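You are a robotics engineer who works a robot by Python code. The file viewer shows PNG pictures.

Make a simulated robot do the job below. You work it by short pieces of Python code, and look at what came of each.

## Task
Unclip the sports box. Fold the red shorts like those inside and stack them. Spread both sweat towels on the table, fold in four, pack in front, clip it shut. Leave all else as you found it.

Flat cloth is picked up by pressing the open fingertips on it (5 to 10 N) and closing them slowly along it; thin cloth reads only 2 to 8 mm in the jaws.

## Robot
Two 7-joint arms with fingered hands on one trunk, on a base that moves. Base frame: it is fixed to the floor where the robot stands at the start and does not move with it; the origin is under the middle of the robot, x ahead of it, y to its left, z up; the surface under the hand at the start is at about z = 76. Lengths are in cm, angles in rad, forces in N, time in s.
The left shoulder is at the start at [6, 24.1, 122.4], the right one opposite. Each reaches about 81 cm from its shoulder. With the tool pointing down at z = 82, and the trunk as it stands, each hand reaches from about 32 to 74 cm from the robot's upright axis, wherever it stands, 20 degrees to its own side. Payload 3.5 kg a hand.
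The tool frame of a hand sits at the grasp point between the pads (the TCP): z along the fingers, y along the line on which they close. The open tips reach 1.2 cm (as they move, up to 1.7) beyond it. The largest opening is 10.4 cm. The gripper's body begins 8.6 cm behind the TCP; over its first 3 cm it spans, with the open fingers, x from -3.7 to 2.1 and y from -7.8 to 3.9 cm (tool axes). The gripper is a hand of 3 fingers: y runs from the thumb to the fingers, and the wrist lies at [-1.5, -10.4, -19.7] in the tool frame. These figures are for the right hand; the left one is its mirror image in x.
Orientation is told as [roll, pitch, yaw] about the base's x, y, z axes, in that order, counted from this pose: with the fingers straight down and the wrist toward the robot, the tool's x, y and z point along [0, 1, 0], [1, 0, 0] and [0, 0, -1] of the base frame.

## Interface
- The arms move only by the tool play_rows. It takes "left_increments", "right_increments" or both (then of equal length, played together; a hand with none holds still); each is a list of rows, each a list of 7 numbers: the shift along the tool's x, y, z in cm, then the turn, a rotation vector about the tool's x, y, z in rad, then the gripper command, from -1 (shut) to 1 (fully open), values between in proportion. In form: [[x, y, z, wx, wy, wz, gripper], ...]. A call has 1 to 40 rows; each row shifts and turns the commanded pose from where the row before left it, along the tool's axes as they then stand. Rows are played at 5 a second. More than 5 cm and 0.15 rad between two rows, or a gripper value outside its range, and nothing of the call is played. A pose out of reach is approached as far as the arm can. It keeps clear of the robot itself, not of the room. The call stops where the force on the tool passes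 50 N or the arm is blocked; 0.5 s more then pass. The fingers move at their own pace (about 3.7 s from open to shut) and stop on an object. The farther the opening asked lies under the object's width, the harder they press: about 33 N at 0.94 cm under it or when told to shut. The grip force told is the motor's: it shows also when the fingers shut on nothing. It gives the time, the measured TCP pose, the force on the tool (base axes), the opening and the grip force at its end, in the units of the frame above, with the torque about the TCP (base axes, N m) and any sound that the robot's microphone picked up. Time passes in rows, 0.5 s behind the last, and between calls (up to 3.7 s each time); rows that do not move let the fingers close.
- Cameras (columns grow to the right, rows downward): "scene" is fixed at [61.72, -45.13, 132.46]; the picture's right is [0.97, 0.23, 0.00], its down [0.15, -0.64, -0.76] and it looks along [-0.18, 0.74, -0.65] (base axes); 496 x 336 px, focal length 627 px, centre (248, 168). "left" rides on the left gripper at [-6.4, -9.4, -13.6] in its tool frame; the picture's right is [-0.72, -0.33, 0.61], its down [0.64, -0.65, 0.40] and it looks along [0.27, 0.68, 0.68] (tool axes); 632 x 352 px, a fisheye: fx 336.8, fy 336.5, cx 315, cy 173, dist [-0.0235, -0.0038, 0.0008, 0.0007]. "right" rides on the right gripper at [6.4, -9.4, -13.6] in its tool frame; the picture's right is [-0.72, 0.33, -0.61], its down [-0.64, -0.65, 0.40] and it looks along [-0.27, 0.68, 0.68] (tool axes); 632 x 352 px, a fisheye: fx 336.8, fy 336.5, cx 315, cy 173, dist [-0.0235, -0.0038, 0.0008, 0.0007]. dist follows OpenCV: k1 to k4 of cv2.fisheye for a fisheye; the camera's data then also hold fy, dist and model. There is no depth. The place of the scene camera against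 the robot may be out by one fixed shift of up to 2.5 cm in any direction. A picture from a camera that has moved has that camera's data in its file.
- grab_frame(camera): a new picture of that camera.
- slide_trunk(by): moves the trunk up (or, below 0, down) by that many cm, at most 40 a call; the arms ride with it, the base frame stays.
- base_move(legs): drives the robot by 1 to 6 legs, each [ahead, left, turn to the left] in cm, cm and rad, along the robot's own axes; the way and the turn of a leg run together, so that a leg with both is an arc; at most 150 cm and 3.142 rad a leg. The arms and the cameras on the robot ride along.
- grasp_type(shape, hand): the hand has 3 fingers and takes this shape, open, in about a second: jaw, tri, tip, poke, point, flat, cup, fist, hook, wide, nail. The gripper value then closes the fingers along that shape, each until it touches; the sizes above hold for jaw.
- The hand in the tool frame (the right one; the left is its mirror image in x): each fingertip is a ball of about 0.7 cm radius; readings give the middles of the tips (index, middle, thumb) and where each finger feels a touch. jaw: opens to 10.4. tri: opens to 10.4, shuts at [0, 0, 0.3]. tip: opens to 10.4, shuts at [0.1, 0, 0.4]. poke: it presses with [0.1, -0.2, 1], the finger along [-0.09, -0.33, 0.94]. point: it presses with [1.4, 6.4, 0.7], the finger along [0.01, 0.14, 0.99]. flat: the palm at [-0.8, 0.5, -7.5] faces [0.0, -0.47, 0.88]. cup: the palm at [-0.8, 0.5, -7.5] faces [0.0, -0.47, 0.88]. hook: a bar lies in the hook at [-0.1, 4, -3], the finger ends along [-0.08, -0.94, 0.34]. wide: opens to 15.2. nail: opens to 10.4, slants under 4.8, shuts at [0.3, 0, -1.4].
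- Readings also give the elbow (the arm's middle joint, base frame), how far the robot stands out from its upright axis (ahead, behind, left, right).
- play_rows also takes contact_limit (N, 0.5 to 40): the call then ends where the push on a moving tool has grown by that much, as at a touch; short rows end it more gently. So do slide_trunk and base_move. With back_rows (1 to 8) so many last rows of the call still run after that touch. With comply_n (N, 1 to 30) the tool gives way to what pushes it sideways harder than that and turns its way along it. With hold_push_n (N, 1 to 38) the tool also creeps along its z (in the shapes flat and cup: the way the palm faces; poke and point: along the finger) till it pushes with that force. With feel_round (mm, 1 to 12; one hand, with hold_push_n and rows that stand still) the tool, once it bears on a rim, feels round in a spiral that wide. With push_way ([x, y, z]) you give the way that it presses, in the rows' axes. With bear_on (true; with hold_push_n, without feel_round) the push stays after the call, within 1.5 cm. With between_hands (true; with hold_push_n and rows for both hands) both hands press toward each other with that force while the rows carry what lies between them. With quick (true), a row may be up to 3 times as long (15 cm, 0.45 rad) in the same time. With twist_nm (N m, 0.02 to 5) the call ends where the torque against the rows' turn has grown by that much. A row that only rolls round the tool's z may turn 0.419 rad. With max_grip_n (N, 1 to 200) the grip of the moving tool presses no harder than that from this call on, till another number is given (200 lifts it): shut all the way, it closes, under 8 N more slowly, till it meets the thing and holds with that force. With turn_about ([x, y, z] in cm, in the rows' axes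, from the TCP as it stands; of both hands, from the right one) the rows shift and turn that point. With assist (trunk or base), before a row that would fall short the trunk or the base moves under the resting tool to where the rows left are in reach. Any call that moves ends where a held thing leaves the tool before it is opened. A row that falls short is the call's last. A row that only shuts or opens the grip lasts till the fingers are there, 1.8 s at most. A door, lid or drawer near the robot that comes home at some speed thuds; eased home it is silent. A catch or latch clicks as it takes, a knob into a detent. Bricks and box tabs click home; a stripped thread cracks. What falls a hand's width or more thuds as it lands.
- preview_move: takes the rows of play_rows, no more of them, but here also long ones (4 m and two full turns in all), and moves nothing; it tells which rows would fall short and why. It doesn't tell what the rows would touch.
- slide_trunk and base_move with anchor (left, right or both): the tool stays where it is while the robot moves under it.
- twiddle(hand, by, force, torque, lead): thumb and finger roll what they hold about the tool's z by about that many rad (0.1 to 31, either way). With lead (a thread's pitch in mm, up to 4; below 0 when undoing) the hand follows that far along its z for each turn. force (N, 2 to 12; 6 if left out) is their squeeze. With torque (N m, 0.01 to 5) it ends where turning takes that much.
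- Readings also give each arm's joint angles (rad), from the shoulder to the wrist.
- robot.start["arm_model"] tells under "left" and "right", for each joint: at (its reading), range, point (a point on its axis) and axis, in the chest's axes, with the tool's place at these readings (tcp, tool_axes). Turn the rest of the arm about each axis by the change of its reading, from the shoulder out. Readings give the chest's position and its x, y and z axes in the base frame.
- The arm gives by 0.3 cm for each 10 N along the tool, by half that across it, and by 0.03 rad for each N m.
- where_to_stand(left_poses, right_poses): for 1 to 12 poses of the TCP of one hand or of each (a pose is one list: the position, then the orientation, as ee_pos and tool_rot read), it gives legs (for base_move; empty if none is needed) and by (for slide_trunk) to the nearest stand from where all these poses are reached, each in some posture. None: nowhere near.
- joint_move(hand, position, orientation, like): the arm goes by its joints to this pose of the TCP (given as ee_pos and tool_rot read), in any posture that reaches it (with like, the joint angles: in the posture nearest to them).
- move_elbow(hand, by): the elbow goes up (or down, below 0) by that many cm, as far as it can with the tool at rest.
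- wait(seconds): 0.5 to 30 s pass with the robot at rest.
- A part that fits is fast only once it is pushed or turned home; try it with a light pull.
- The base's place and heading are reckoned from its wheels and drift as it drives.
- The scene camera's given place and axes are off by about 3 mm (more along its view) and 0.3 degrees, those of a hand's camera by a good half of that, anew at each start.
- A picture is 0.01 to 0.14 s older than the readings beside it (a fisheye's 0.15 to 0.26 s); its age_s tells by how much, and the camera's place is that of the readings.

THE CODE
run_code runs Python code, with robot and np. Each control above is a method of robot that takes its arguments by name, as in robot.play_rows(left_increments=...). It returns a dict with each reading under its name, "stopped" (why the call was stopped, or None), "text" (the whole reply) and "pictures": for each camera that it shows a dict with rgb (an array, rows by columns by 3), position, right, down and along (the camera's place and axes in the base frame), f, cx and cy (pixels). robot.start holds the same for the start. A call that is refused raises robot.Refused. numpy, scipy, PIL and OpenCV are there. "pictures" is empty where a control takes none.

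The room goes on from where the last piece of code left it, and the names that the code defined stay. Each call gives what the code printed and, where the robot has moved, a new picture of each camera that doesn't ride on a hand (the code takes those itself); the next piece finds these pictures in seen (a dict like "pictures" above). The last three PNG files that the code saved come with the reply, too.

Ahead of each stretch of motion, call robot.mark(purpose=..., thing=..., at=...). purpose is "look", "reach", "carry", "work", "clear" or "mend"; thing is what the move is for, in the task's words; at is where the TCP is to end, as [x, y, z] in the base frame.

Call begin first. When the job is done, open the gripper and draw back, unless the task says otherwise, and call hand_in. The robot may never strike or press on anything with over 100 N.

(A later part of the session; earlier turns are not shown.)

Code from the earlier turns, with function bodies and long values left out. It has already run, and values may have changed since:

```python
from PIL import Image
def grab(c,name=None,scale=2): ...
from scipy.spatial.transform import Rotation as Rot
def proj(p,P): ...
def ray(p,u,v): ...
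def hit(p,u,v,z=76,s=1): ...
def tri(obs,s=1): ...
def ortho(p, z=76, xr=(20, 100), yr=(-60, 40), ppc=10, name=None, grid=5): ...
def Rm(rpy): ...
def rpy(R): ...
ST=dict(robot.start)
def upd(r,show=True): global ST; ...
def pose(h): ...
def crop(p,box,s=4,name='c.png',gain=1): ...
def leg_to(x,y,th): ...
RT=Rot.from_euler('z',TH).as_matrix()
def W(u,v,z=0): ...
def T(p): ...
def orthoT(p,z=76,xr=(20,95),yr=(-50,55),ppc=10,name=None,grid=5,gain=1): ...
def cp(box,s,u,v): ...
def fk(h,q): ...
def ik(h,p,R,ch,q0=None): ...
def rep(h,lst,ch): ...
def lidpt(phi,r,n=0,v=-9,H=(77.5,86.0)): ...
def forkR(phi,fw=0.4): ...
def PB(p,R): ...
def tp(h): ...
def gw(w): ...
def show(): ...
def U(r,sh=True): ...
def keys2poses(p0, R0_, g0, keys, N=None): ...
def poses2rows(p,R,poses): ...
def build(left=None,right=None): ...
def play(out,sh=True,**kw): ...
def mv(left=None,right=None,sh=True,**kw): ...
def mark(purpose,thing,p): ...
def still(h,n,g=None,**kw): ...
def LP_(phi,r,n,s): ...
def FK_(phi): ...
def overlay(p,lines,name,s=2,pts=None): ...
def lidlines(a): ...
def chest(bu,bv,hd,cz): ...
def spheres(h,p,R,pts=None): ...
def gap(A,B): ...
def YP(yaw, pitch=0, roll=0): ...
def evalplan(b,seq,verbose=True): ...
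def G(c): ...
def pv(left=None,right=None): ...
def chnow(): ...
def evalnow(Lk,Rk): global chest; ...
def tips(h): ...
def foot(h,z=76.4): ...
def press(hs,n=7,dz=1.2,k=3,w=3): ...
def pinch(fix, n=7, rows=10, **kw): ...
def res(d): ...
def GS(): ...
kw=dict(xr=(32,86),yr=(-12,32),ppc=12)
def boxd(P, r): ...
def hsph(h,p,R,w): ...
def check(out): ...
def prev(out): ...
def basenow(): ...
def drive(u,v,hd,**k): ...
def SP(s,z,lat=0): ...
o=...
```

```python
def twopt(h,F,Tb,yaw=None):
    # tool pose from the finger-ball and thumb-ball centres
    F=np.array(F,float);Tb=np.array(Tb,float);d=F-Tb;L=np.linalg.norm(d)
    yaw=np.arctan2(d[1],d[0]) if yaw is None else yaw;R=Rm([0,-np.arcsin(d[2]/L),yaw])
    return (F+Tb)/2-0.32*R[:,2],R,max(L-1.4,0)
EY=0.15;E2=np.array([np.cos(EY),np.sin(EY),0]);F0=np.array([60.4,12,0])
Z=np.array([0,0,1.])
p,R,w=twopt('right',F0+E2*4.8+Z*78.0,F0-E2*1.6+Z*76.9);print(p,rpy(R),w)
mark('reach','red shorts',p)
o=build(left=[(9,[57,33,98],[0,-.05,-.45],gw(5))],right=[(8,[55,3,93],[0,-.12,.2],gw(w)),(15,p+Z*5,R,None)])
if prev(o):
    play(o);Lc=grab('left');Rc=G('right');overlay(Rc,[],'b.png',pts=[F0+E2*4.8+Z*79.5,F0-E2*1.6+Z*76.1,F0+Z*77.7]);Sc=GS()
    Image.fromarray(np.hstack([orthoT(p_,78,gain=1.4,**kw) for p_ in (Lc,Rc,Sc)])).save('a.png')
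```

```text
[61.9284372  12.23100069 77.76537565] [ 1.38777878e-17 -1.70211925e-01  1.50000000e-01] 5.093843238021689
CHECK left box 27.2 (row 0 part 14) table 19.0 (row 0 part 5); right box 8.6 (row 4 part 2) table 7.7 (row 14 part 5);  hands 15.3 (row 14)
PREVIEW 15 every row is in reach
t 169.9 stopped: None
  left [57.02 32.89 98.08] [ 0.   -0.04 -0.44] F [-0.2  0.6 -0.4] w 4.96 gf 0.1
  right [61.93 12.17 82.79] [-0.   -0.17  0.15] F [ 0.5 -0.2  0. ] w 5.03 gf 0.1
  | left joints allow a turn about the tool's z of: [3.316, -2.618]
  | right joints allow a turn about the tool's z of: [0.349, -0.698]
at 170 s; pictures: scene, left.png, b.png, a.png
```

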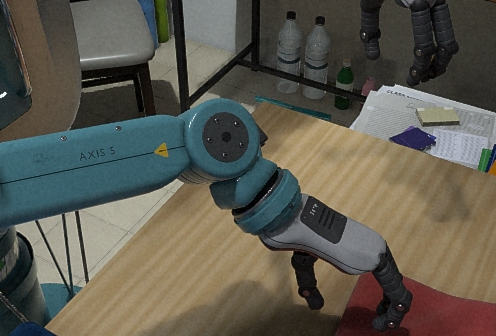

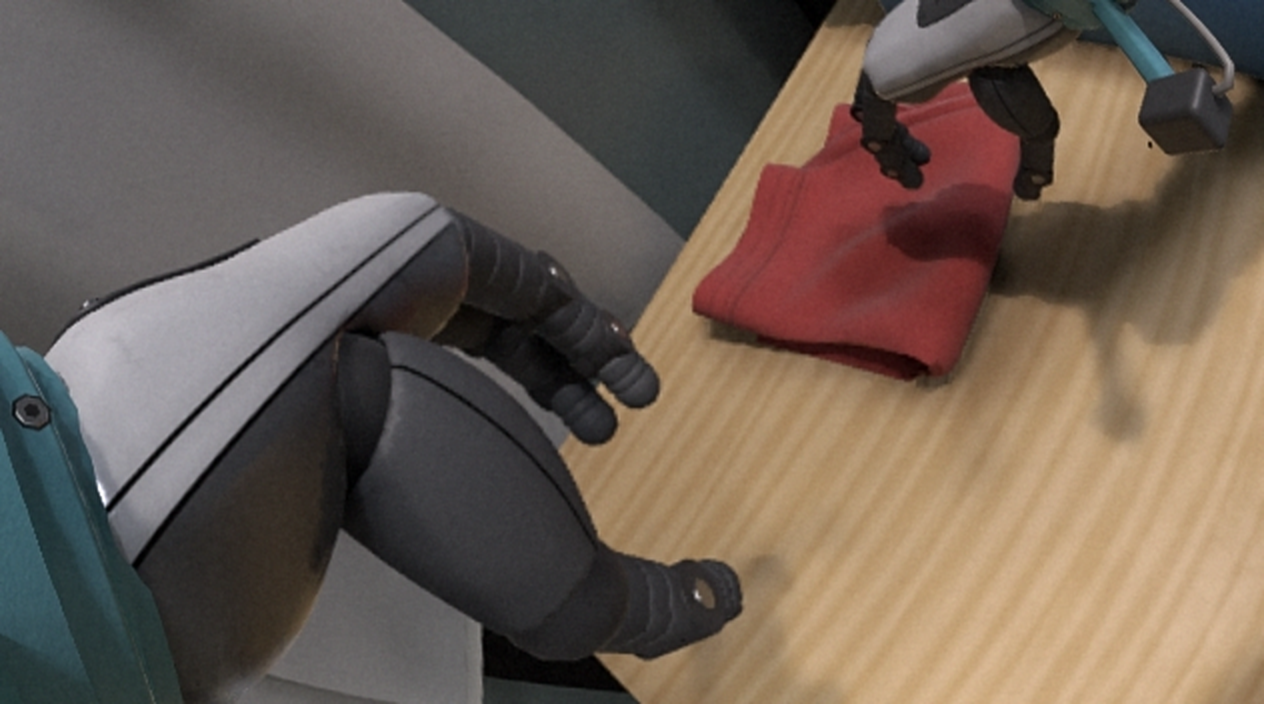

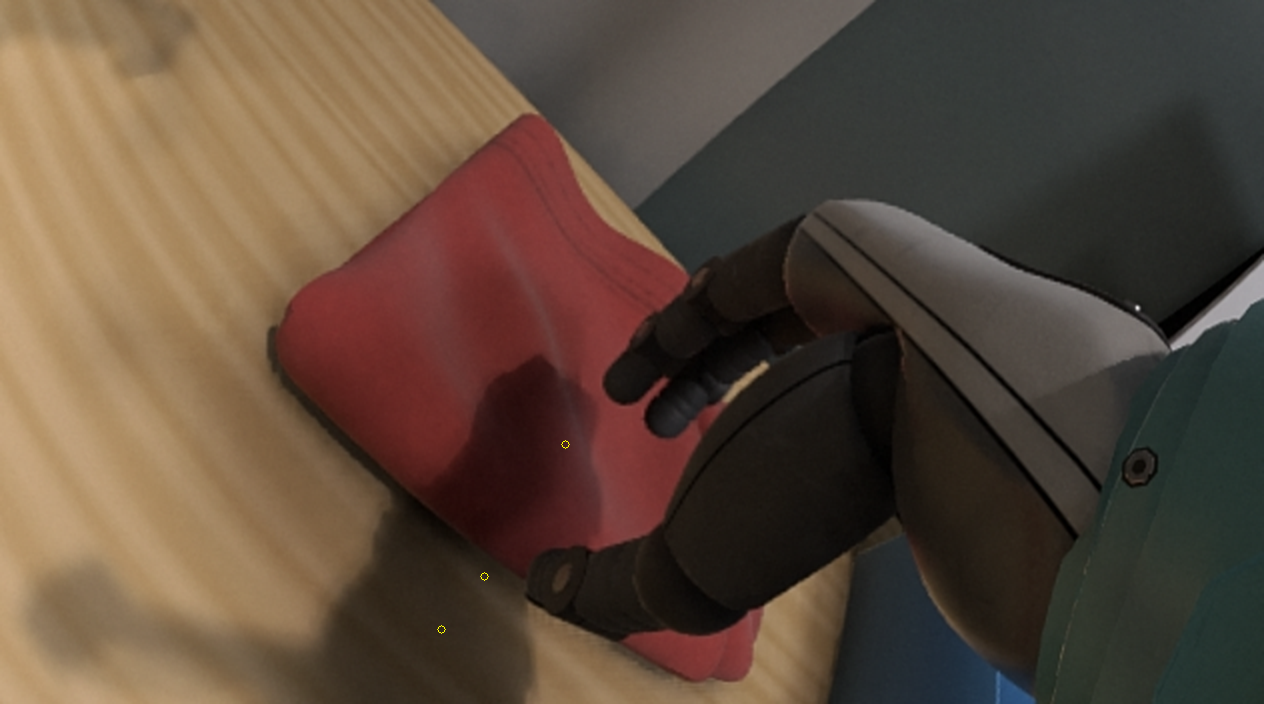

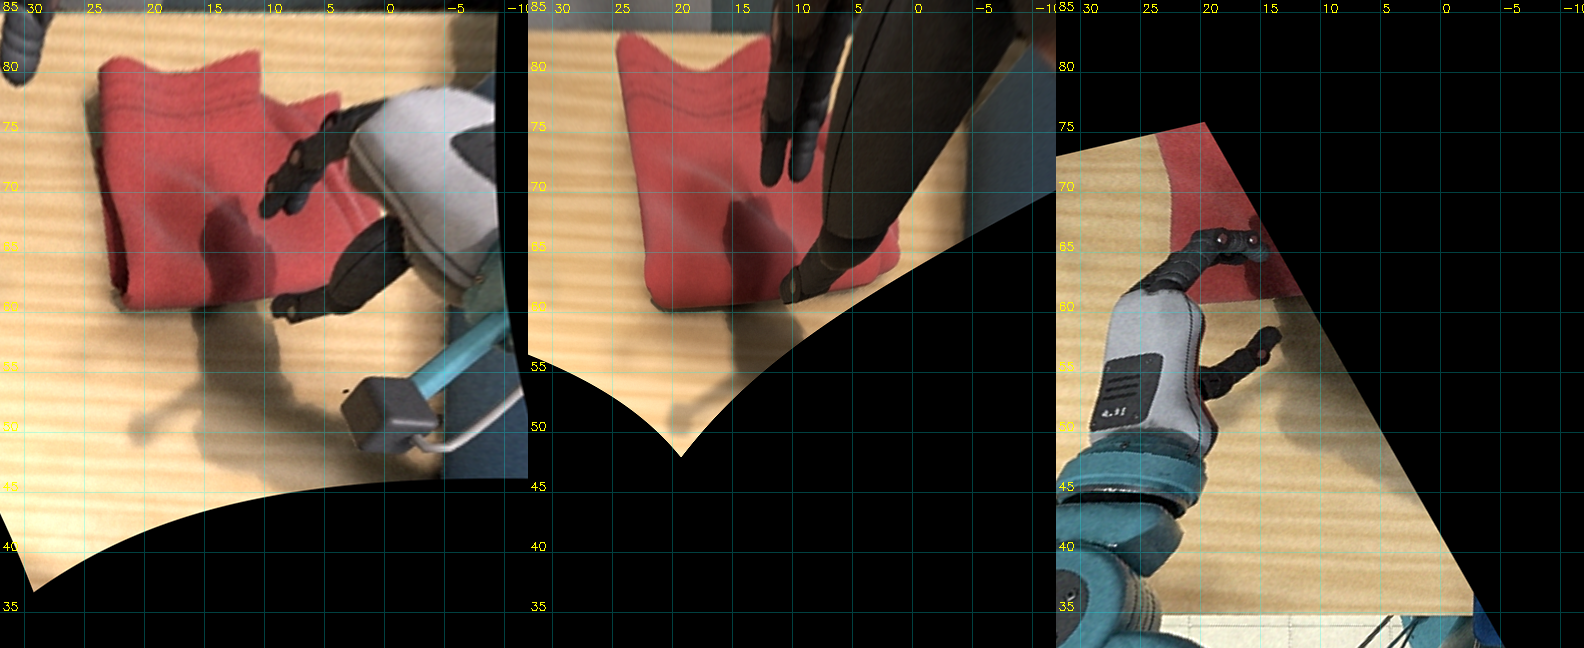

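```python
def scoop(h,F,T0,T1,n=10,F1=None,yaw=None):
    F=np.array(F,float);F1=F if F1 is None else np.array(F1,float);poses=[]
    for i in range(1,n+1):
        a=i/n;p,R,w=twopt(h,F+(F1-F)*a,np.array(T0)+(np.array(T1)-np.array(T0))*a,yaw);poses.append((p,R,gw(w)))
    poses+=[(p,R,-1)]*3
    return poses
def playposes(sh=True,**k):
    kw_={a:b for a,b in k.items() if a not in('left','right')}
    o={h:poses2rows(*tp(h),k[h]) for h in('left','right') if h in k};check(o);return play(o,sh,**kw_)
F0=np.array([60.9,12,0]);F=F0+E2*5.0+Z*77.95;T0=F0-E2*1.5+Z*76.95;T1=F0+E2*3.1+Z*76.9
p,R,w=twopt('right',F,T0)
r=mv(right=[(4,p+Z*.8,R,None),(7,p,R,None)],contact_limit=8)
r=playposes(right=scoop('right',F,T0,T1,10))
print(ST['right_fingertips'])
Lc=grab('left');Rc=grab('right')
```

```text
t 172.5 stopped: None
  left [57.03 32.9  98.06] [ 0.   -0.04 -0.44] F [ 0.2  0.2 -0.8] w 4.96 gf 0.1
  right [62.6  12.3  77.81] [-0.   -0.16  0.15] F [0.3 0.2 0.4] w 5.03 gf 0.0
  | right joints allow a turn about the tool's z of: [0.175, -0.524]
CHECK right box 10.4 (row 9 part 13) table 1.9 (row 9 part 5);  hands 16.1 (row 0)
t 175.6 stopped: None
  left [57.   32.9  98.07] [ 0.   -0.04 -0.44] F [-0.1  0.3 -0.6] w 4.96 gf 0.0
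  right [64.69 12.59 77.74] [ 0.   -0.5   0.15] F [ 0.3 -0.2  2. ] w 0.85 gf 33.7
  | left_mean force: [0.13, 0.09, -0.59]
  | right_mean force: [0.44, 0.0, 2.18]
  | right joints allow a turn about the tool's z of: [0.349, -1.222]
[[0.74, 1.05, 0.28], [-0.98, 1.21, 0.4], [0.16, -0.56, 0.16]]
at 176 s; pictures: scene, left.png, right.png
```

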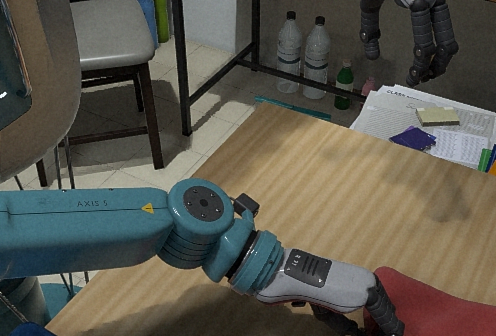

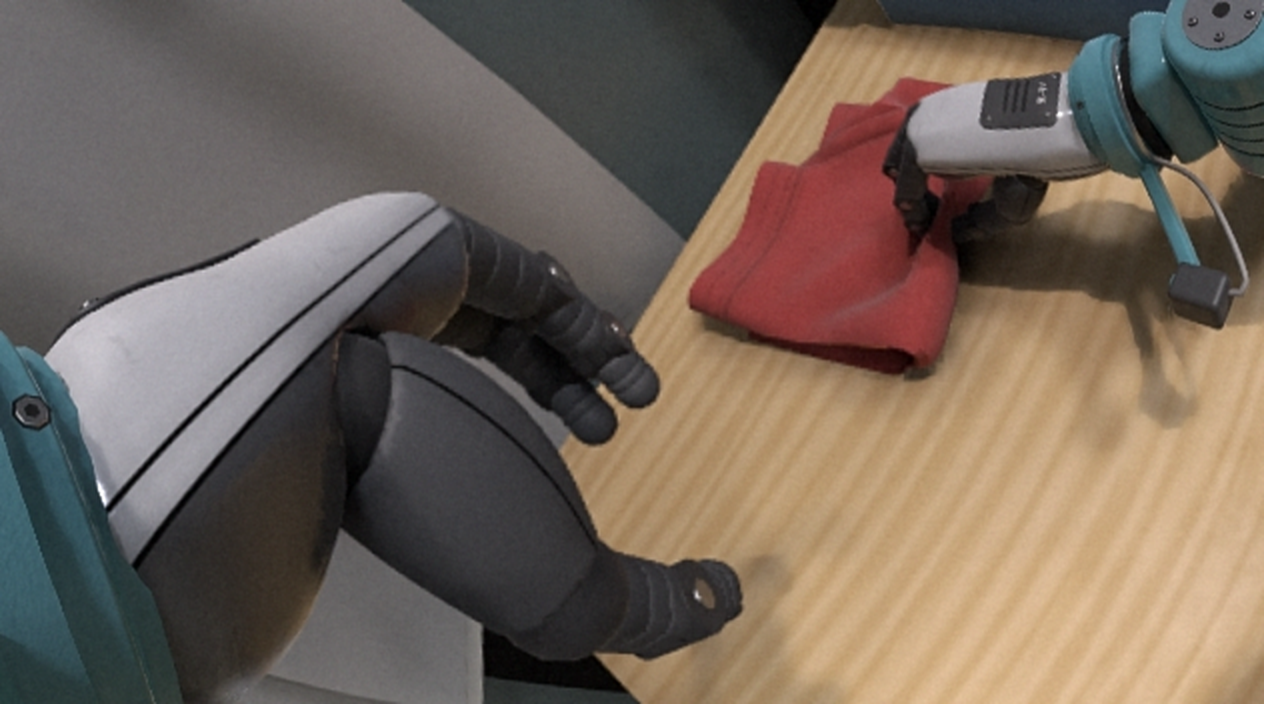

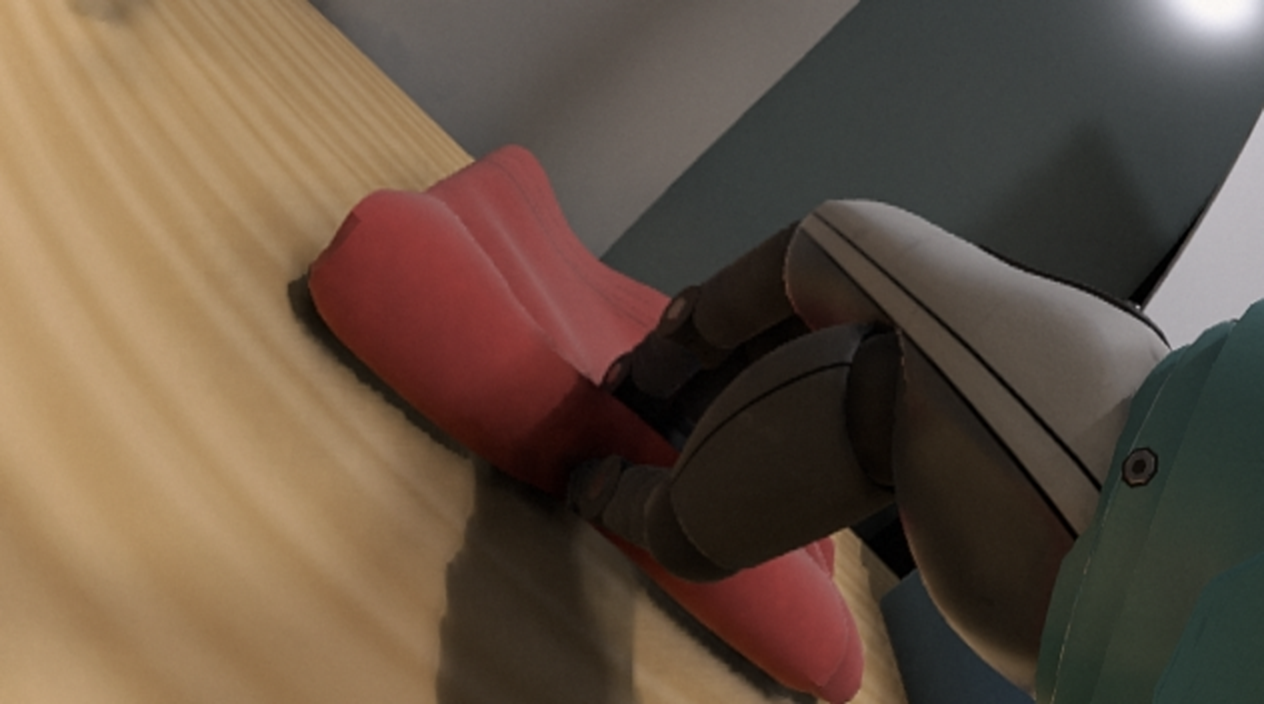

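```python
mark('carry','red shorts',[68,7,105.5])
o=build(right=[(4,[65.3,12.5,83],[0,-.52,.15],None),(10,[67.5,11.5,96],[0,-.58,.12],None),(16,[68,7,105.5],[0,-.62,.05],None)])
if prev(o):
    play(o);print(T(ST['right_elbow']));Lc=grab('left');Rc=grab('right')
```

```text
CHECK right box 10.7 (row 0 part 13) table 3.1 (row 0 part 5);  hands 14.2 (row 11)
PREVIEW 16 every row is in reach
t 179.2 stopped: None
  left [57.04 32.9  98.05] [ 0.   -0.04 -0.44] F [-0.4  0.2 -0.4] w 4.96 gf 0.0
  right [ 68.13   6.88 105.37] [-0.   -0.61  0.05] F [ 1.4 -0.3 -2.5] w 0.74 gf 32.6
  | right joints allow a turn about the tool's z of: [0.873, -0.873]
[ 34.19205862 -19.70896059 114.5       ]
at 181 s; pictures: scene, left.png, right.png
```

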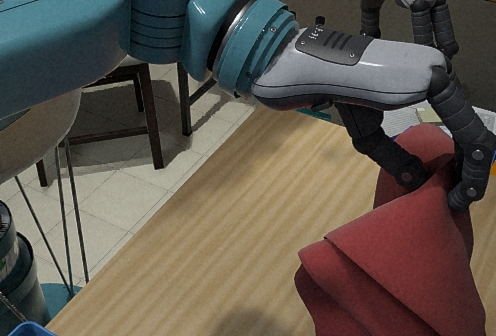

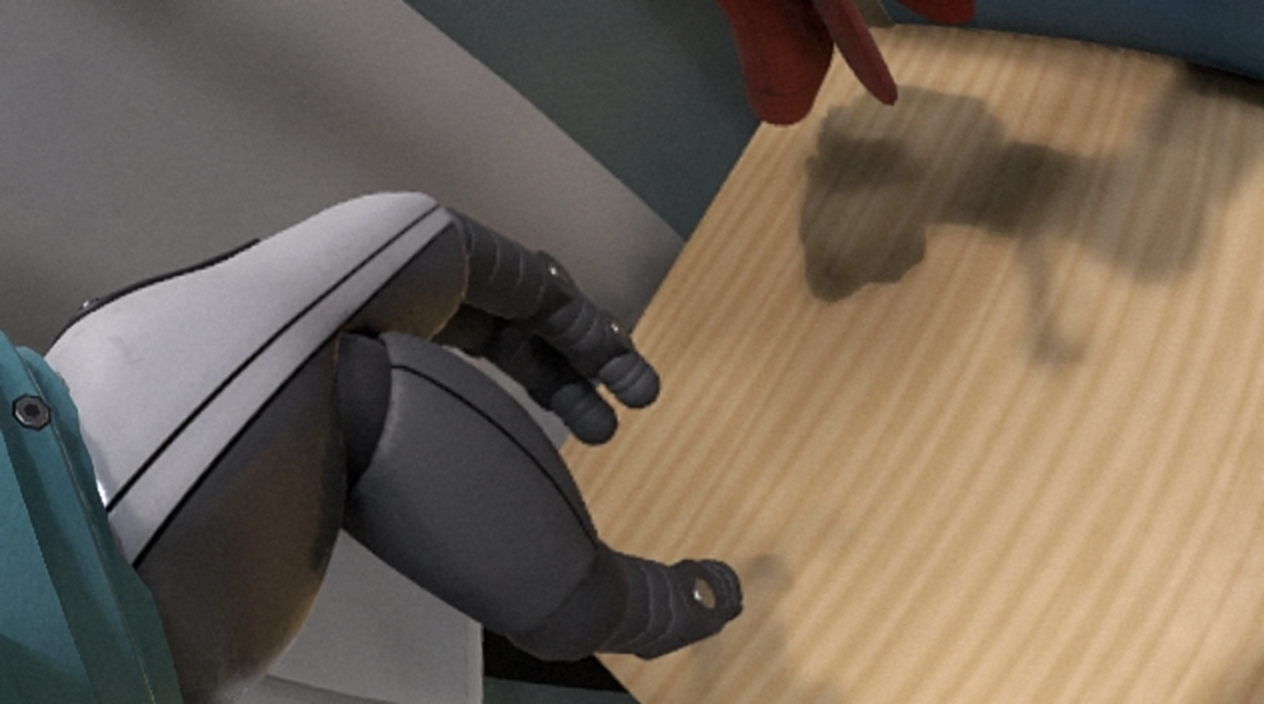

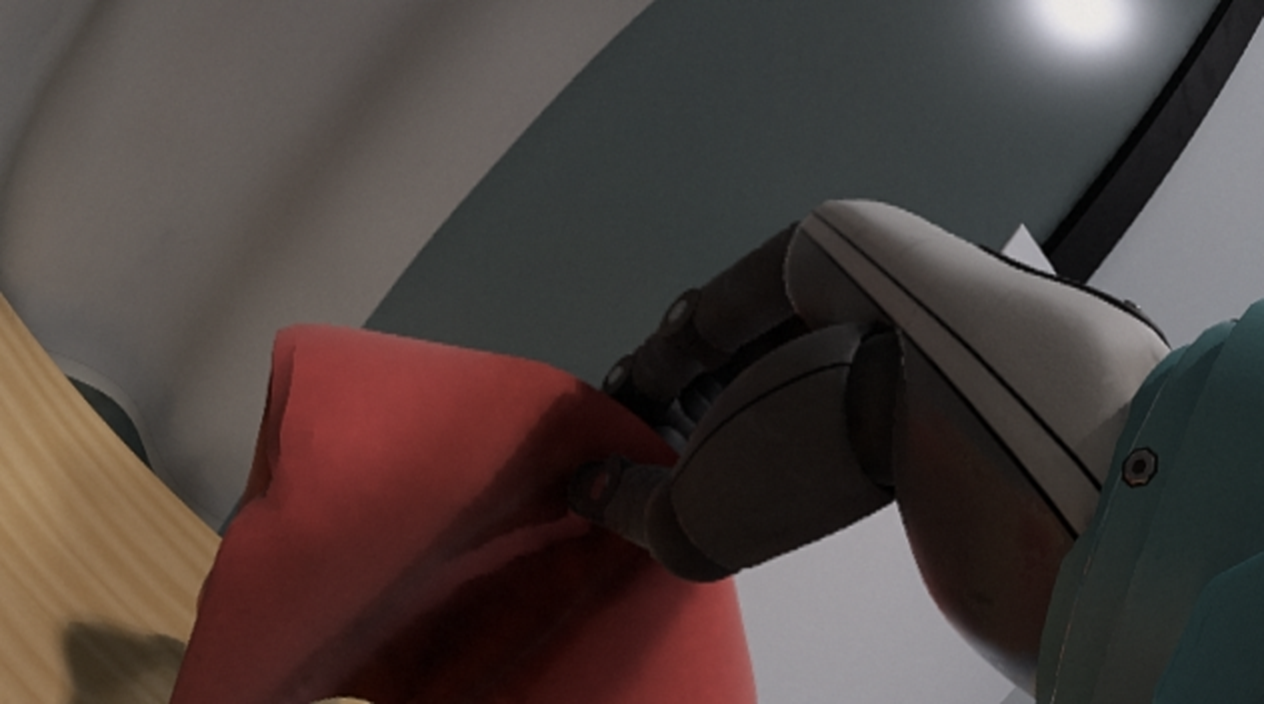

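```python
def hitv(p,u,v,axis,val,s=2):
    d=T(ray(p,(u+.5)/s-.5,(v+.5)/s-.5));c=T(p['position']);return (c+d*(val-c[axis])/d[axis]).round(1)
for px in [(780,124),(893,104),(960,22)]:
    print(px,[hitv(Lc,*px,1,vv) for vv in (0,5,10,15)])
Sc=GS();crop(Sc,(280,100,496,336),4,'a.png',gain=1.8)
for px in [(300,254),(430,125),(296,280)]:
    print(px,[hitv(Sc,*px,1,vv,1) for vv in (-2,2,12,16)])
print(T(tri([(Rc,278,333),(Sc,2*425,2*125)],2)[0]))
```

```text
(780, 124) [array([92.4, -0. , 69.5]), array([84.8,  5. , 76.1]), array([77.3, 10. , 82.8]), array([69.8, 15. , 89.4])]
(893, 104) [array([76.4,  0. , 74.1]), array([71.4,  5. , 80. ]), array([66.4, 10. , 85.9]), array([61.5, 15. , 91.9])]
(960, 22) [array([66.5,  0. , 83.6]), array([63.1,  5. , 88. ]), array([59.7, 10. , 92.4]), array([56.3, 15. , 96.8])]
(300, 254) [array([ 62.5,  -2. , 104.3]), array([60.8,  2. , 99.5]), array([56.6, 12. , 87.3]), array([55. , 16. , 82.4])]
(430, 125) [array([ 68.3,  -2. , 116.3]), array([ 67.6,   2. , 113.4]), array([ 65.8,  12. , 106.3]), array([ 65.1,  16. , 103.4])]
(296, 280) [array([ 62.3,  -2. , 101.8]), array([60.7,  2. , 96.5]), array([56.4, 12. , 83.2]), array([54.7, 16. , 77.9])]
[ 64.92167188  15.1997671  104.01      ]
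at 183 s; pictures: a.png
```

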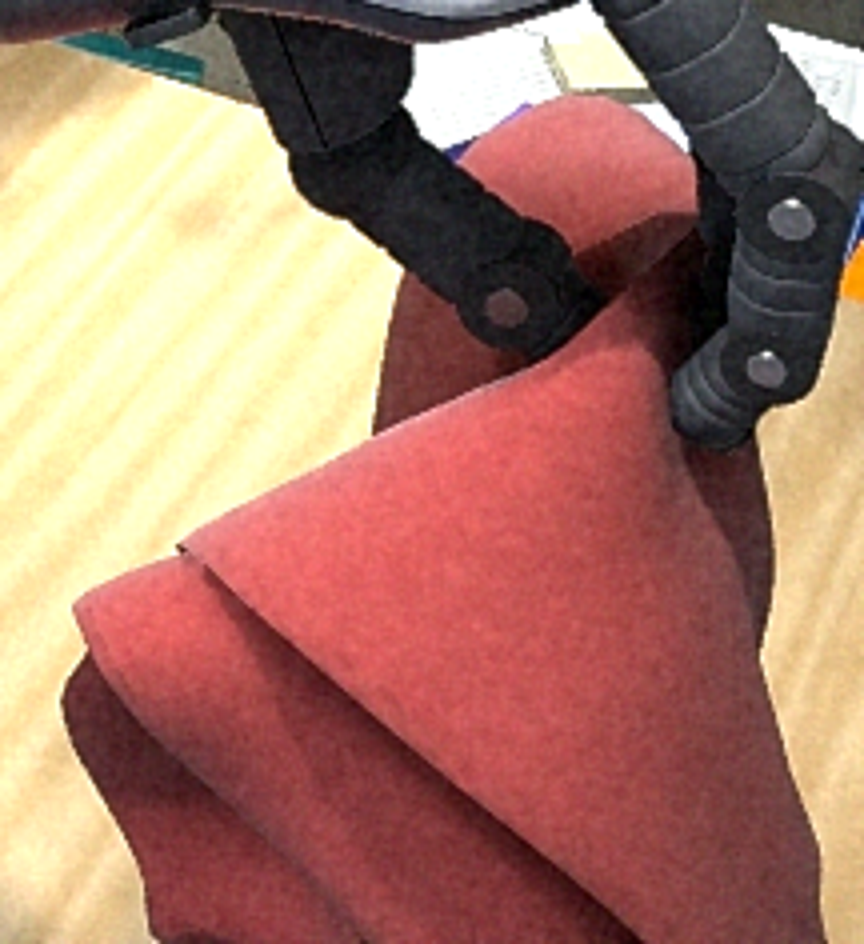

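```python
mark('carry','red shorts',[72,-19,101])
o=build(right=[(3,[68.5,4,108.5],[0,-.62,.03],None),(11,[71.5,-17.5,108.5],[0,-.62,-.02],None),(16,[72.5,-19,101],[0,-.62,-.03],None)],left=[(14,[55,12,99],[0,-.15,-.6],None)])
if prev(o):
    play(o,max_grip_n=14);print(T(ST['right_elbow']));Lc=grab('left');Rc=grab('right')
```

```text
CHECK left box 20.5 (row 13 part 0) table 23.6 (row 0 part 5); right box 6.8 (row 15 part 0) table 24.9 (row 15 part 5);  hands 15.2 (row 1)
PREVIEW 16 every row is in reach
t 187.7 stopped: None
  left [54.88 12.   99.03] [ 0.   -0.15 -0.61] F [-0.2  0.1  0.2] w 4.96 gf 0.0
  right [ 72.52 -18.92 100.99] [ 0.   -0.62 -0.03] F [ 0.9 -0.3 -2.3] w 0.48 gf 13.8
  | left joints allow a turn about the tool's z of: [3.84, -1.92]
  | right joints allow a turn about the tool's z of: [1.745, -0.524]
[ 28.15893051 -33.65820305 111.9       ]
at 189 s; pictures: scene, left.png, right.png
```

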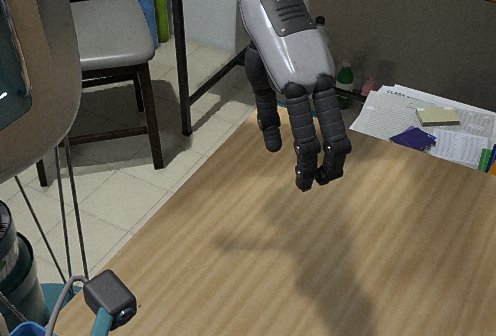

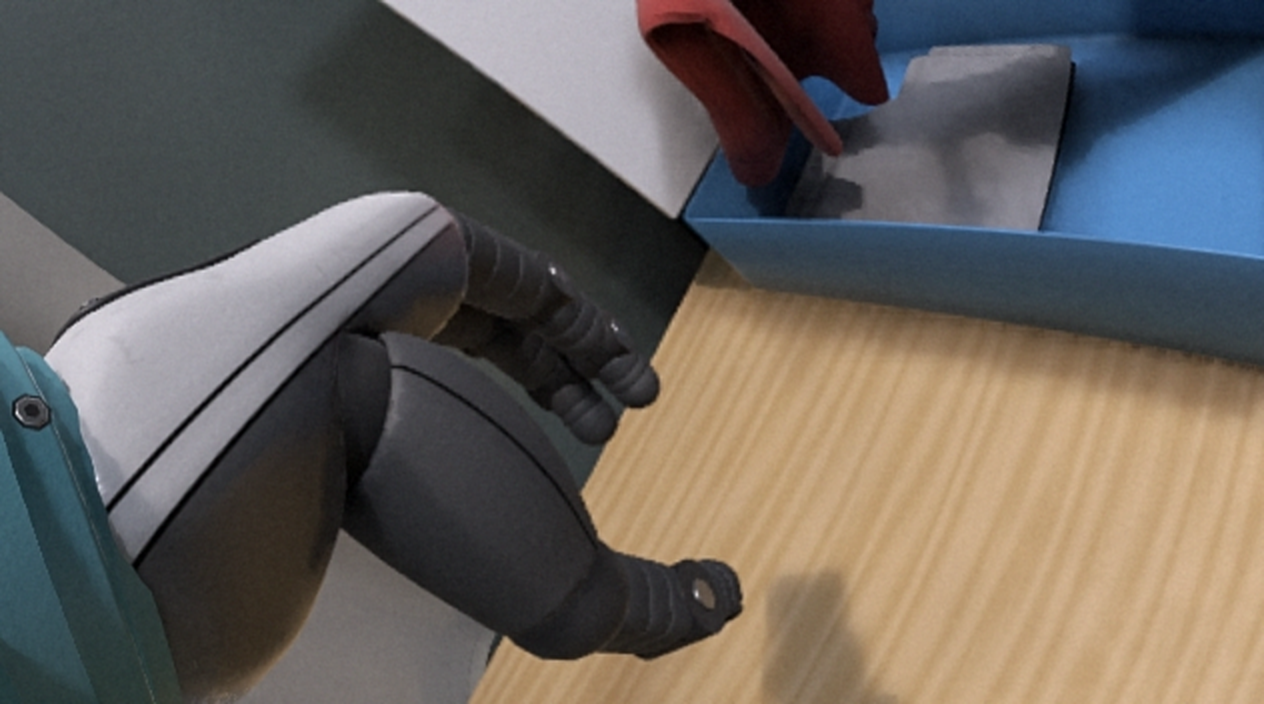

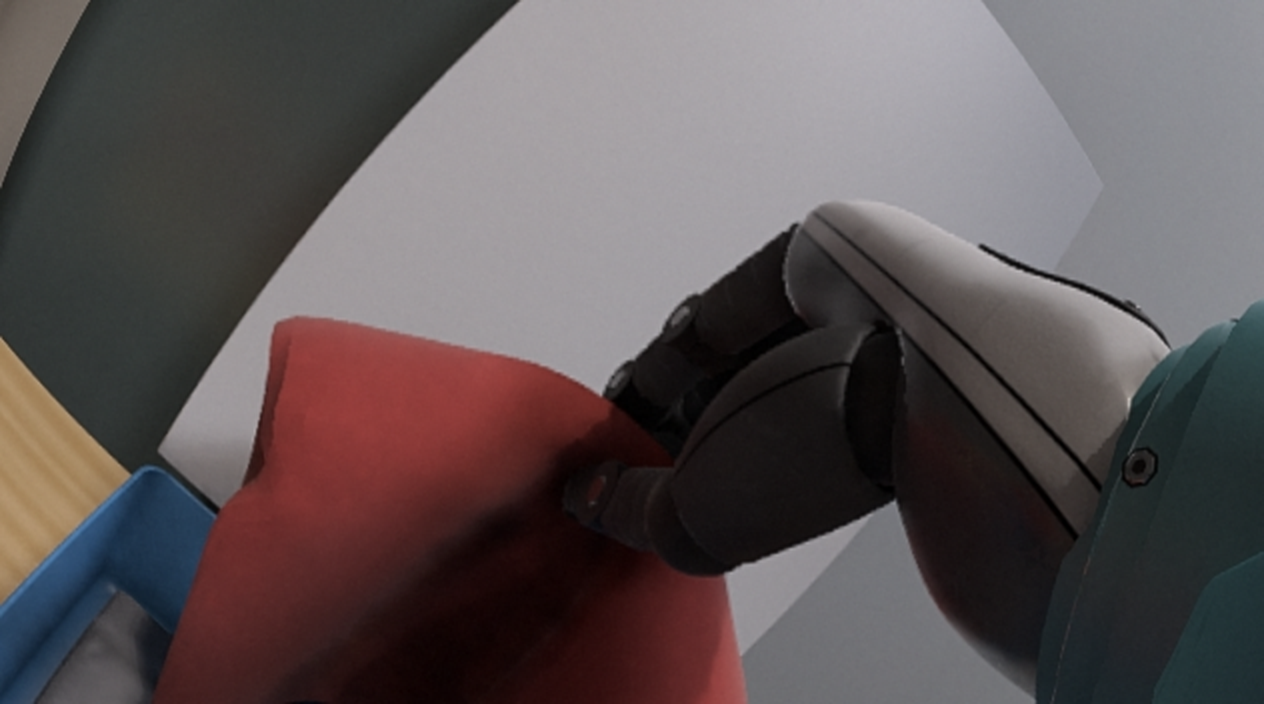

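```python
Rr=Rot.from_euler('z',-0.08).as_matrix();pa=np.array([68.13,6.88,105.37]);pb=np.array([72.52,-18.92,100.99])
for nm,A,B,px in [('waist',[84.8,5,76.1],[69.8,15,89.4],(757,185)),('inner hem',[71.4,5,80],[61.5,15,91.9],(836,154)),('outer hem',[66.5,0,83.6],[56.3,15,96.8],(878,104))]:
    A=Rr@(np.array(A)-pa)+pb;B=Rr@(np.array(B)-pa)+pb;d1=(B-A)/np.linalg.norm(B-A)
    d2=T(ray(Lc,px[0]/2,px[1]/2));c=T(Lc['position'])
    t=np.linalg.lstsq(np.stack([d1,-d2],1),c-A,rcond=None)[0];print(nm,(A+d1*t[0]).round(1),(c+d2*t[1]).round(1))
print([T(hit(Lc,u,v,z,2)).round(1) for u,v,z in [(1072,62,79.5),(685,217,85.8),(1040,228,79.5)]],T(hit(Rc,148,466,85.8,2)).round(1),T(hit(Rc,120,592,79.2,2)).round(1))
crop(Lc,(300,0,560,150),4,'a.png',gain=1.9)
```

```text
waist [ 81.6 -16.3  78.7] [ 81.5 -16.5  78.7]
inner hem [ 70.5 -15.   82.4] [ 70.3 -15.5  82.6]
outer hem [ 65.8 -17.6  85.9] [ 65.8 -17.2  85.4]
[array([ 54.6, -27.1,  79.5]), array([78.6, -7.5, 85.8]), array([ 55. , -11.5,  79.5])] [78.8 -7.3 85.8] [77.2 -9.  79.2]
at 189 s; pictures: a.png
```

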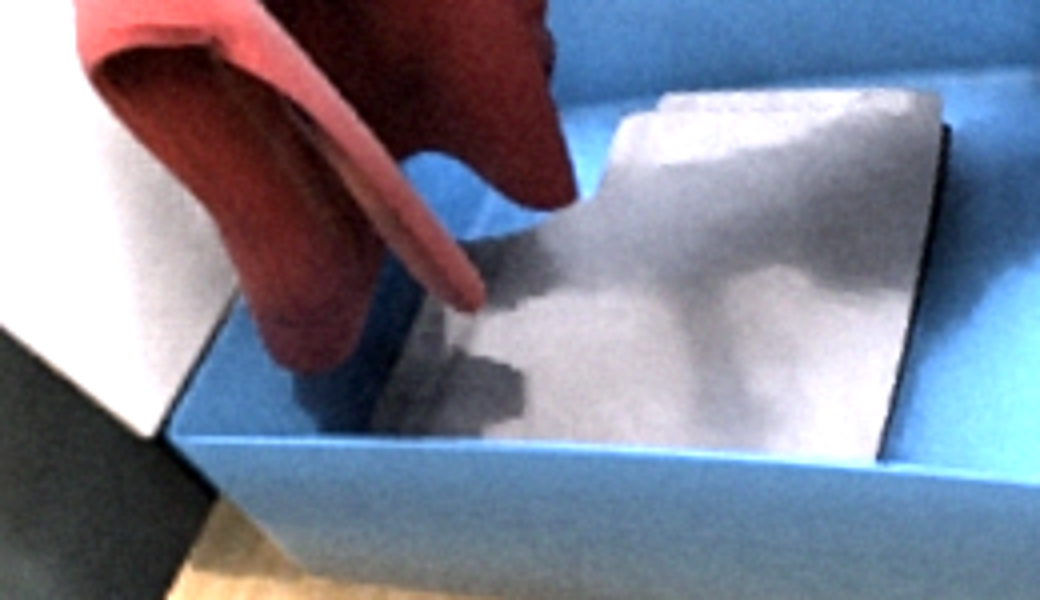

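```python
lines=[];pts=[]
for px in [(300,254),(296,278),(316,335)]:
    L=[Rr@(hitv(Sc,*px,1,vv,1)-pa)+pb for vv in (-6,-3,0,3,6)]
    lines.append(L);pts+=L;print(px,np.round(L,1).tolist(),[tuple((proj(Lc,RT@q)*2).round(0)) for q in L])
overlay(Lc,lines,'a.png',pts=pts);overlay(Rc,lines,'b.png',pts=pts)
```

```text
(300, 254) [[67.5, -31.4, 104.8], [66.5, -28.4, 101.2], [65.5, -25.3, 97.5], [64.5, -22.2, 93.8], [63.4, -19.1, 90.2]] [(np.float64(764.0), np.float64(-207.0)), (np.float64(791.0), np.float64(-158.0)), (np.float64(822.0), np.float64(-102.0)), (np.float64(851.0), np.float64(-40.0)), (np.float64(880.0), np.float64(26.0))]
(296, 278) [[67.4, -31.4, 102.9], [66.4, -28.3, 98.9], [65.4, -25.2, 94.9], [64.3, -22.2, 91.0], [63.2, -19.1, 87.0]] [(np.float64(781.0), np.float64(-188.0)), (np.float64(812.0), np.float64(-133.0)), (np.float64(844.0), np.float64(-73.0)), (np.float64(875.0), np.float64(-8.0)), (np.float64(906.0), np.float64(63.0))]
(316, 335) [[68.9, -31.5, 98.8], [68.1, -28.5, 94.2], [67.3, -25.4, 89.6], [66.5, -22.3, 85.0], [65.6, -19.3, 80.5]] [(np.float64(800.0), np.float64(-139.0)), (np.float64(831.0), np.float64(-77.0)), (np.float64(862.0), np.float64(-10.0)), (np.float64(891.0), np.float64(61.0)), (np.float64(917.0), np.float64(132.0))]
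at 189 s; pictures: a.png, b.png
```

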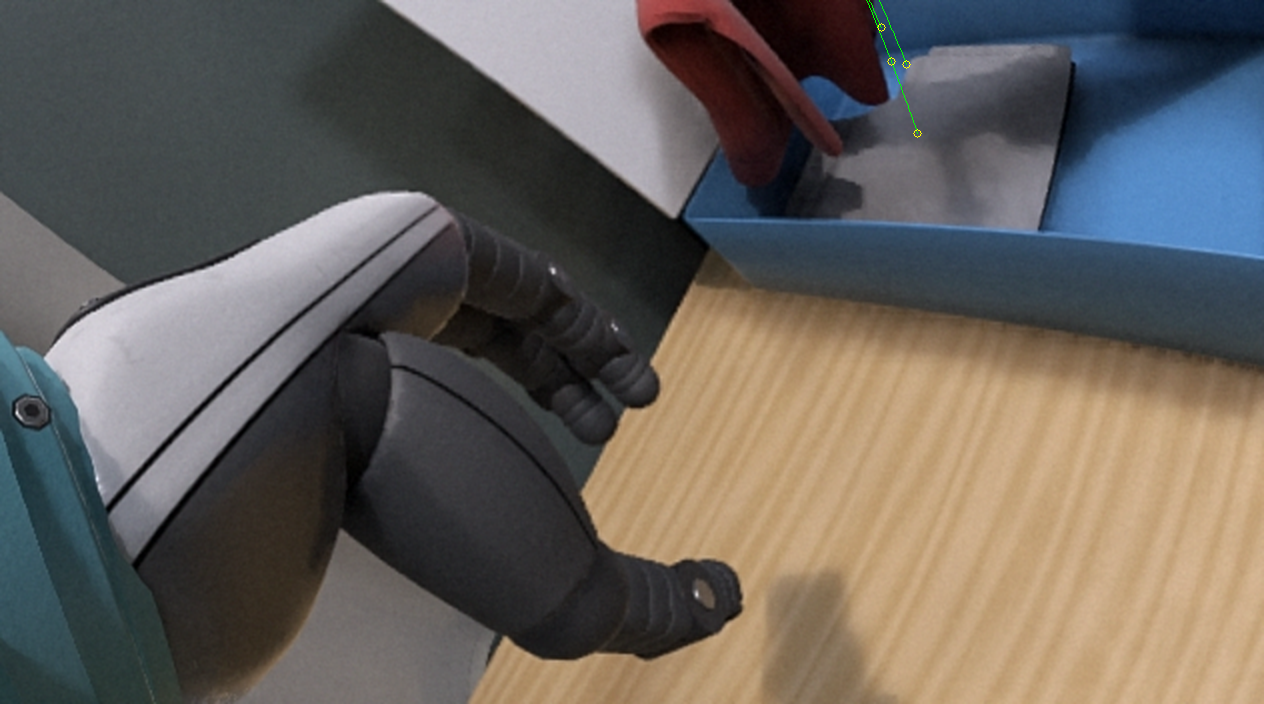

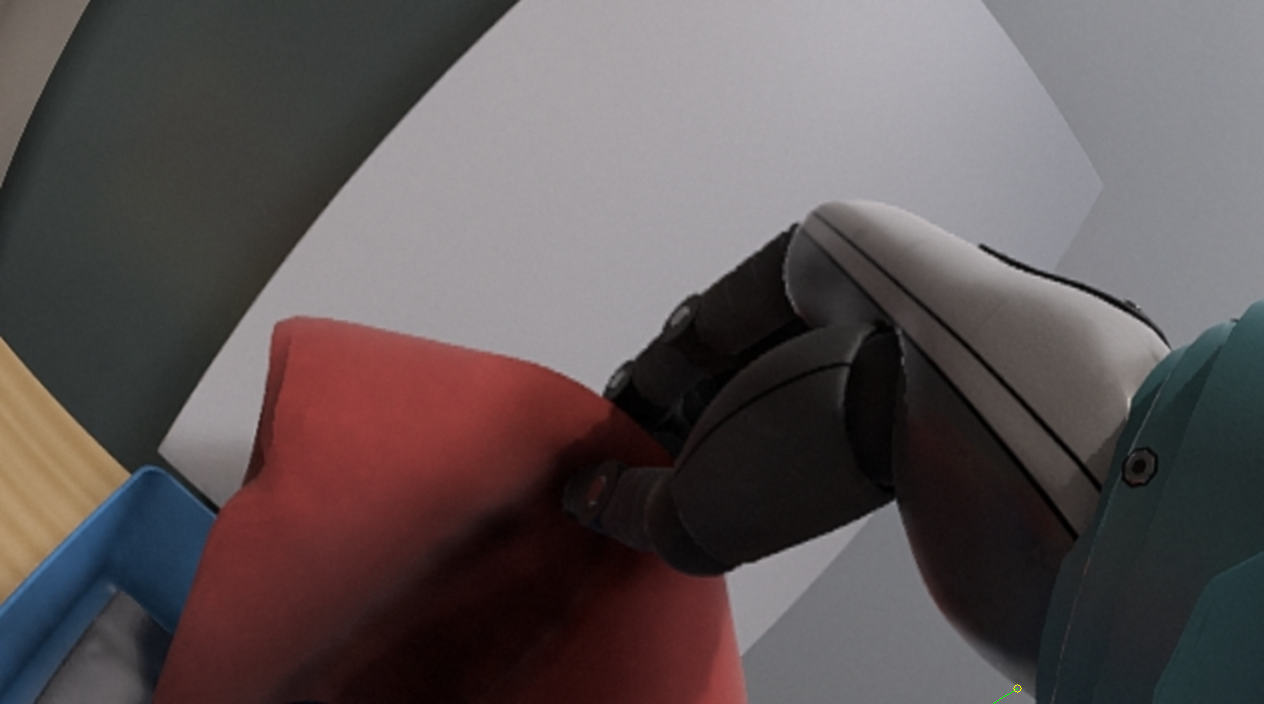

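```python
mark('carry','red shorts',[58.3,-19,81.8])
o=build(right=[(4,[75.3,-20.5,98.6],[0,-.8,-.03],None),(9,[70.5,-20.5,95.5],[0,-.8,-.03],None),(14,[63.5,-19.5,91],[0,-.7,-.03],None),(19,[59.5,-19,85.5],[0,-.58,-.03],None),(23,[58.4,-19,82.3],[0,-.5,-.03],None)])
if prev(o):
    play(o);print(T(ST['right_elbow']));Lc=grab('left');Rc=grab('right')
    kb=dict(xr=(33,83),yr=(-38,-2),ppc=14)
    Image.fromarray(np.hstack([orthoT(p_,80.5,gain=1.5,**kb) for p_ in (Lc,Rc)])).save('a.png')
```

```text
CHECK right box 3.6 (row 3 part 0) table 6.6 (row 22 part 5);  hands 19.0 (row 0)
PREVIEW 23 every row is in reach
t 194.4 stopped: None
  left [54.85 12.   99.04] [ 0.   -0.15 -0.61] F [-0.8 -0.1  0.5] w 4.96 gf 0.1
  right [ 58.4  -19.    82.42] [-0.   -0.5  -0.04] F [ 1.8 -0.9  2.6] w 0.52 gf 13.6
  | right joints allow a turn about the tool's z of: [3.316, -5.76]
[ 18.78366533 -37.22813341 101.3       ]
at 196 s; pictures: scene, left.png, right.png, a.png
```

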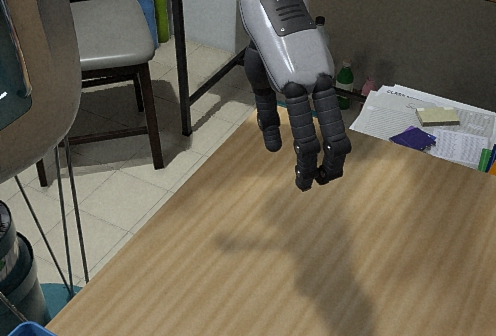

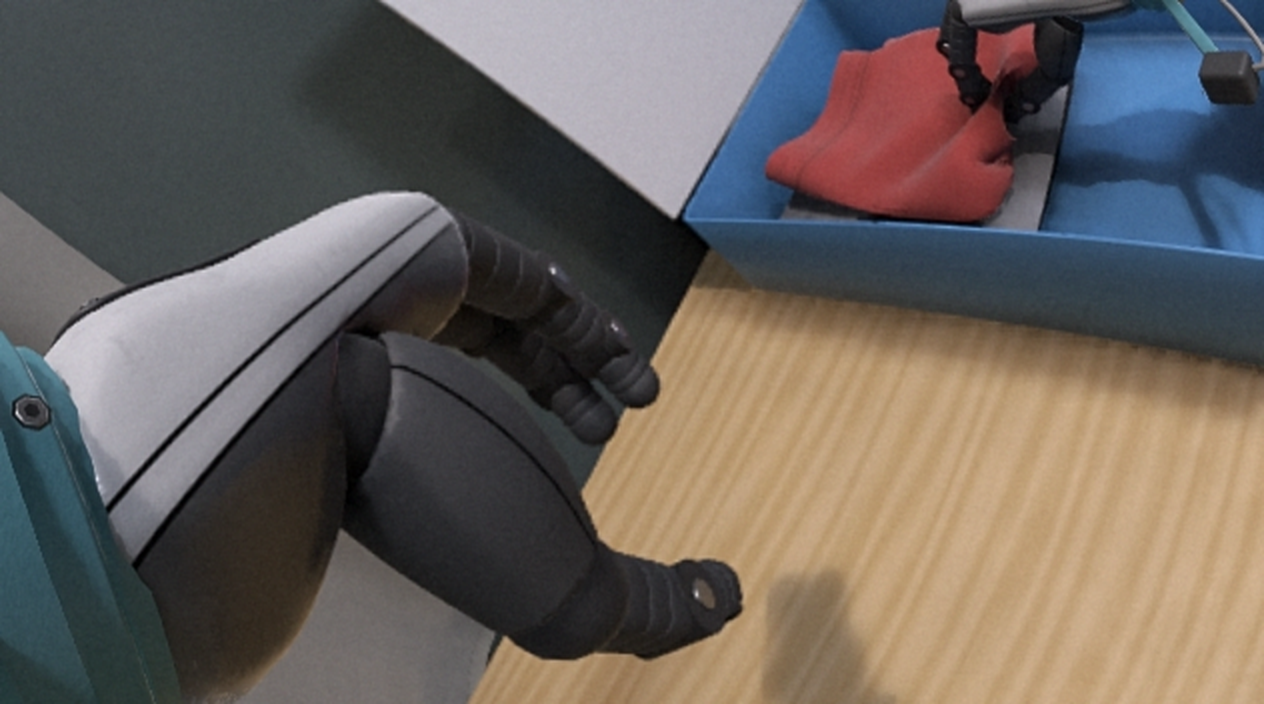

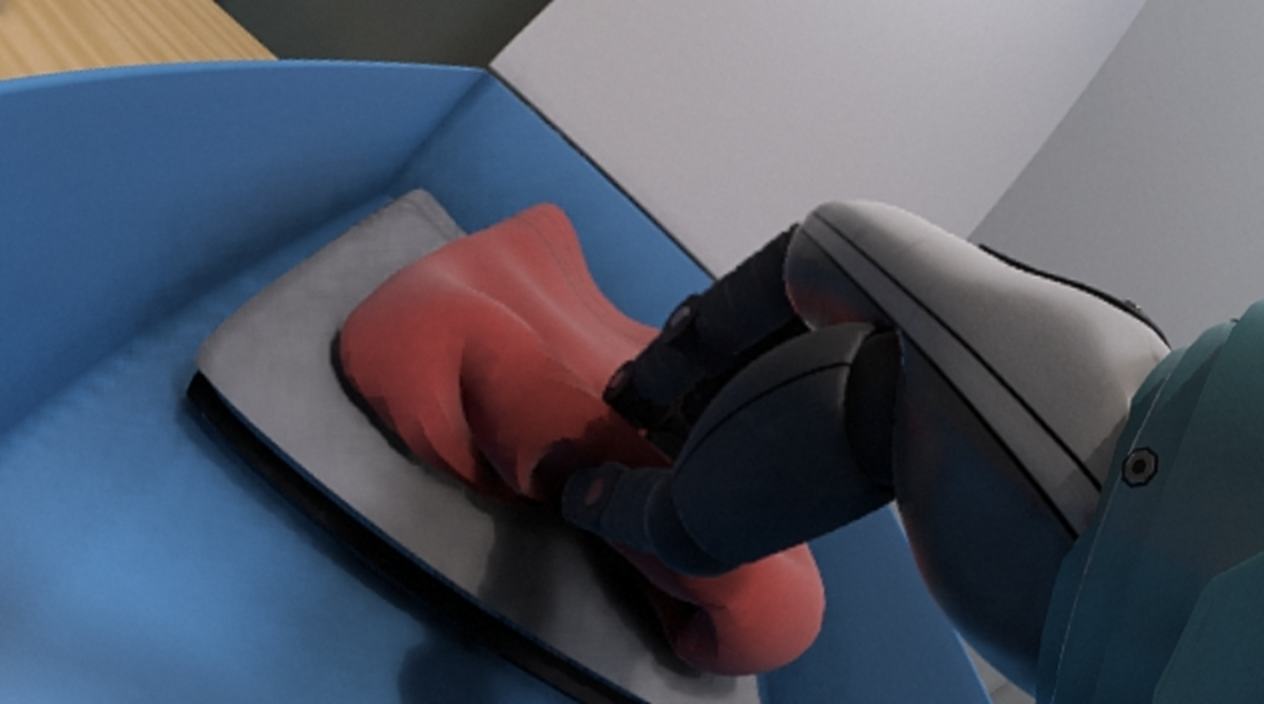

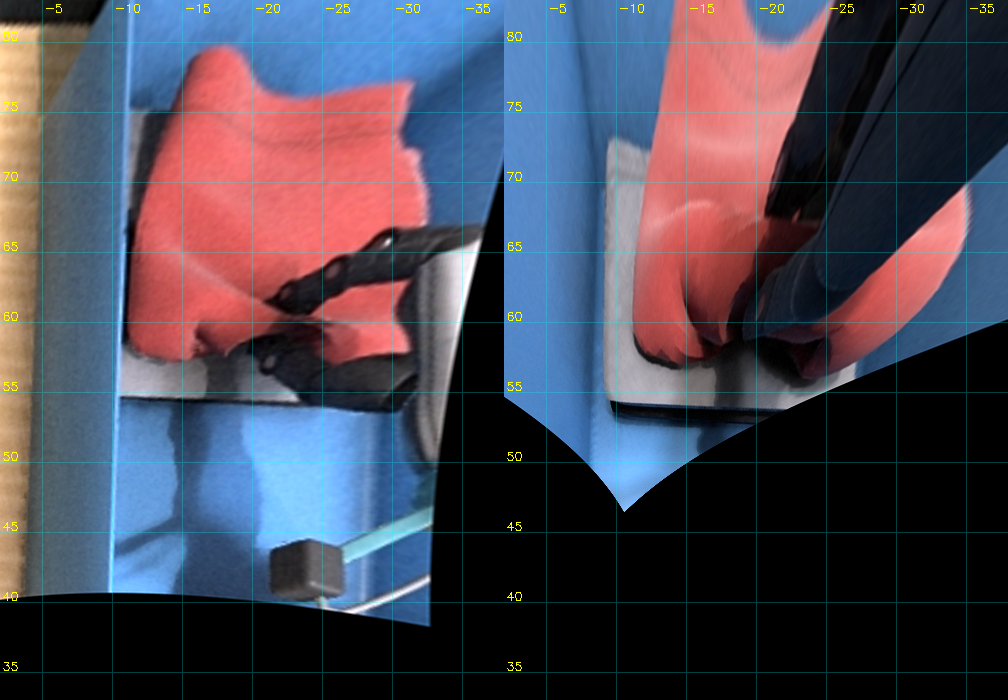

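```python
mark('mend','red shorts',[51,11,78.5])
o=build(right=[(5,[61,-19,91],[0,-.55,-.03],None),(11,[67,-17.5,107],[0,-.62,0],None),(15,[70,-3,108.5],[0,-.65,0.02],None),(20,[75,9,101],[0,-.75,0.03],None),(23,[75,10.5,96.5],[0,-.75,0.03],None)],left=[(10,[56,30,100],[0,-.15,-.5],None),(16,[56,37,100],[0,-.2,-.5],None)])
if prev(o):
    play(o);Lc=grab('left');Rc=grab('right')
```

```text
CHECK left box 22.3 (row 0 part 0) table 24.3 (row 0 part 5); right box 5.5 (row 0 part 14) table 8.1 (row 0 part 5);  hands 15.5 (row 22)
PREVIEW 23 every row is in reach
t 201.4 stopped: None
  left [ 56.05  37.06 100.01] [ 0.  -0.2 -0.5] F [-0.7 -0.3  0. ] w 4.96 gf 0.0
  right [74.89 10.59 96.39] [-0.   -0.75  0.03] F [ 1.5 -0.5 -1.9] w 0.52 gf 14.0
  | left joints allow a turn about the tool's z of: [3.316, -2.443]
  | right joints allow a turn about the tool's z of: [0.0, -1.047]
at 203 s; pictures: scene, left.png, right.png
```

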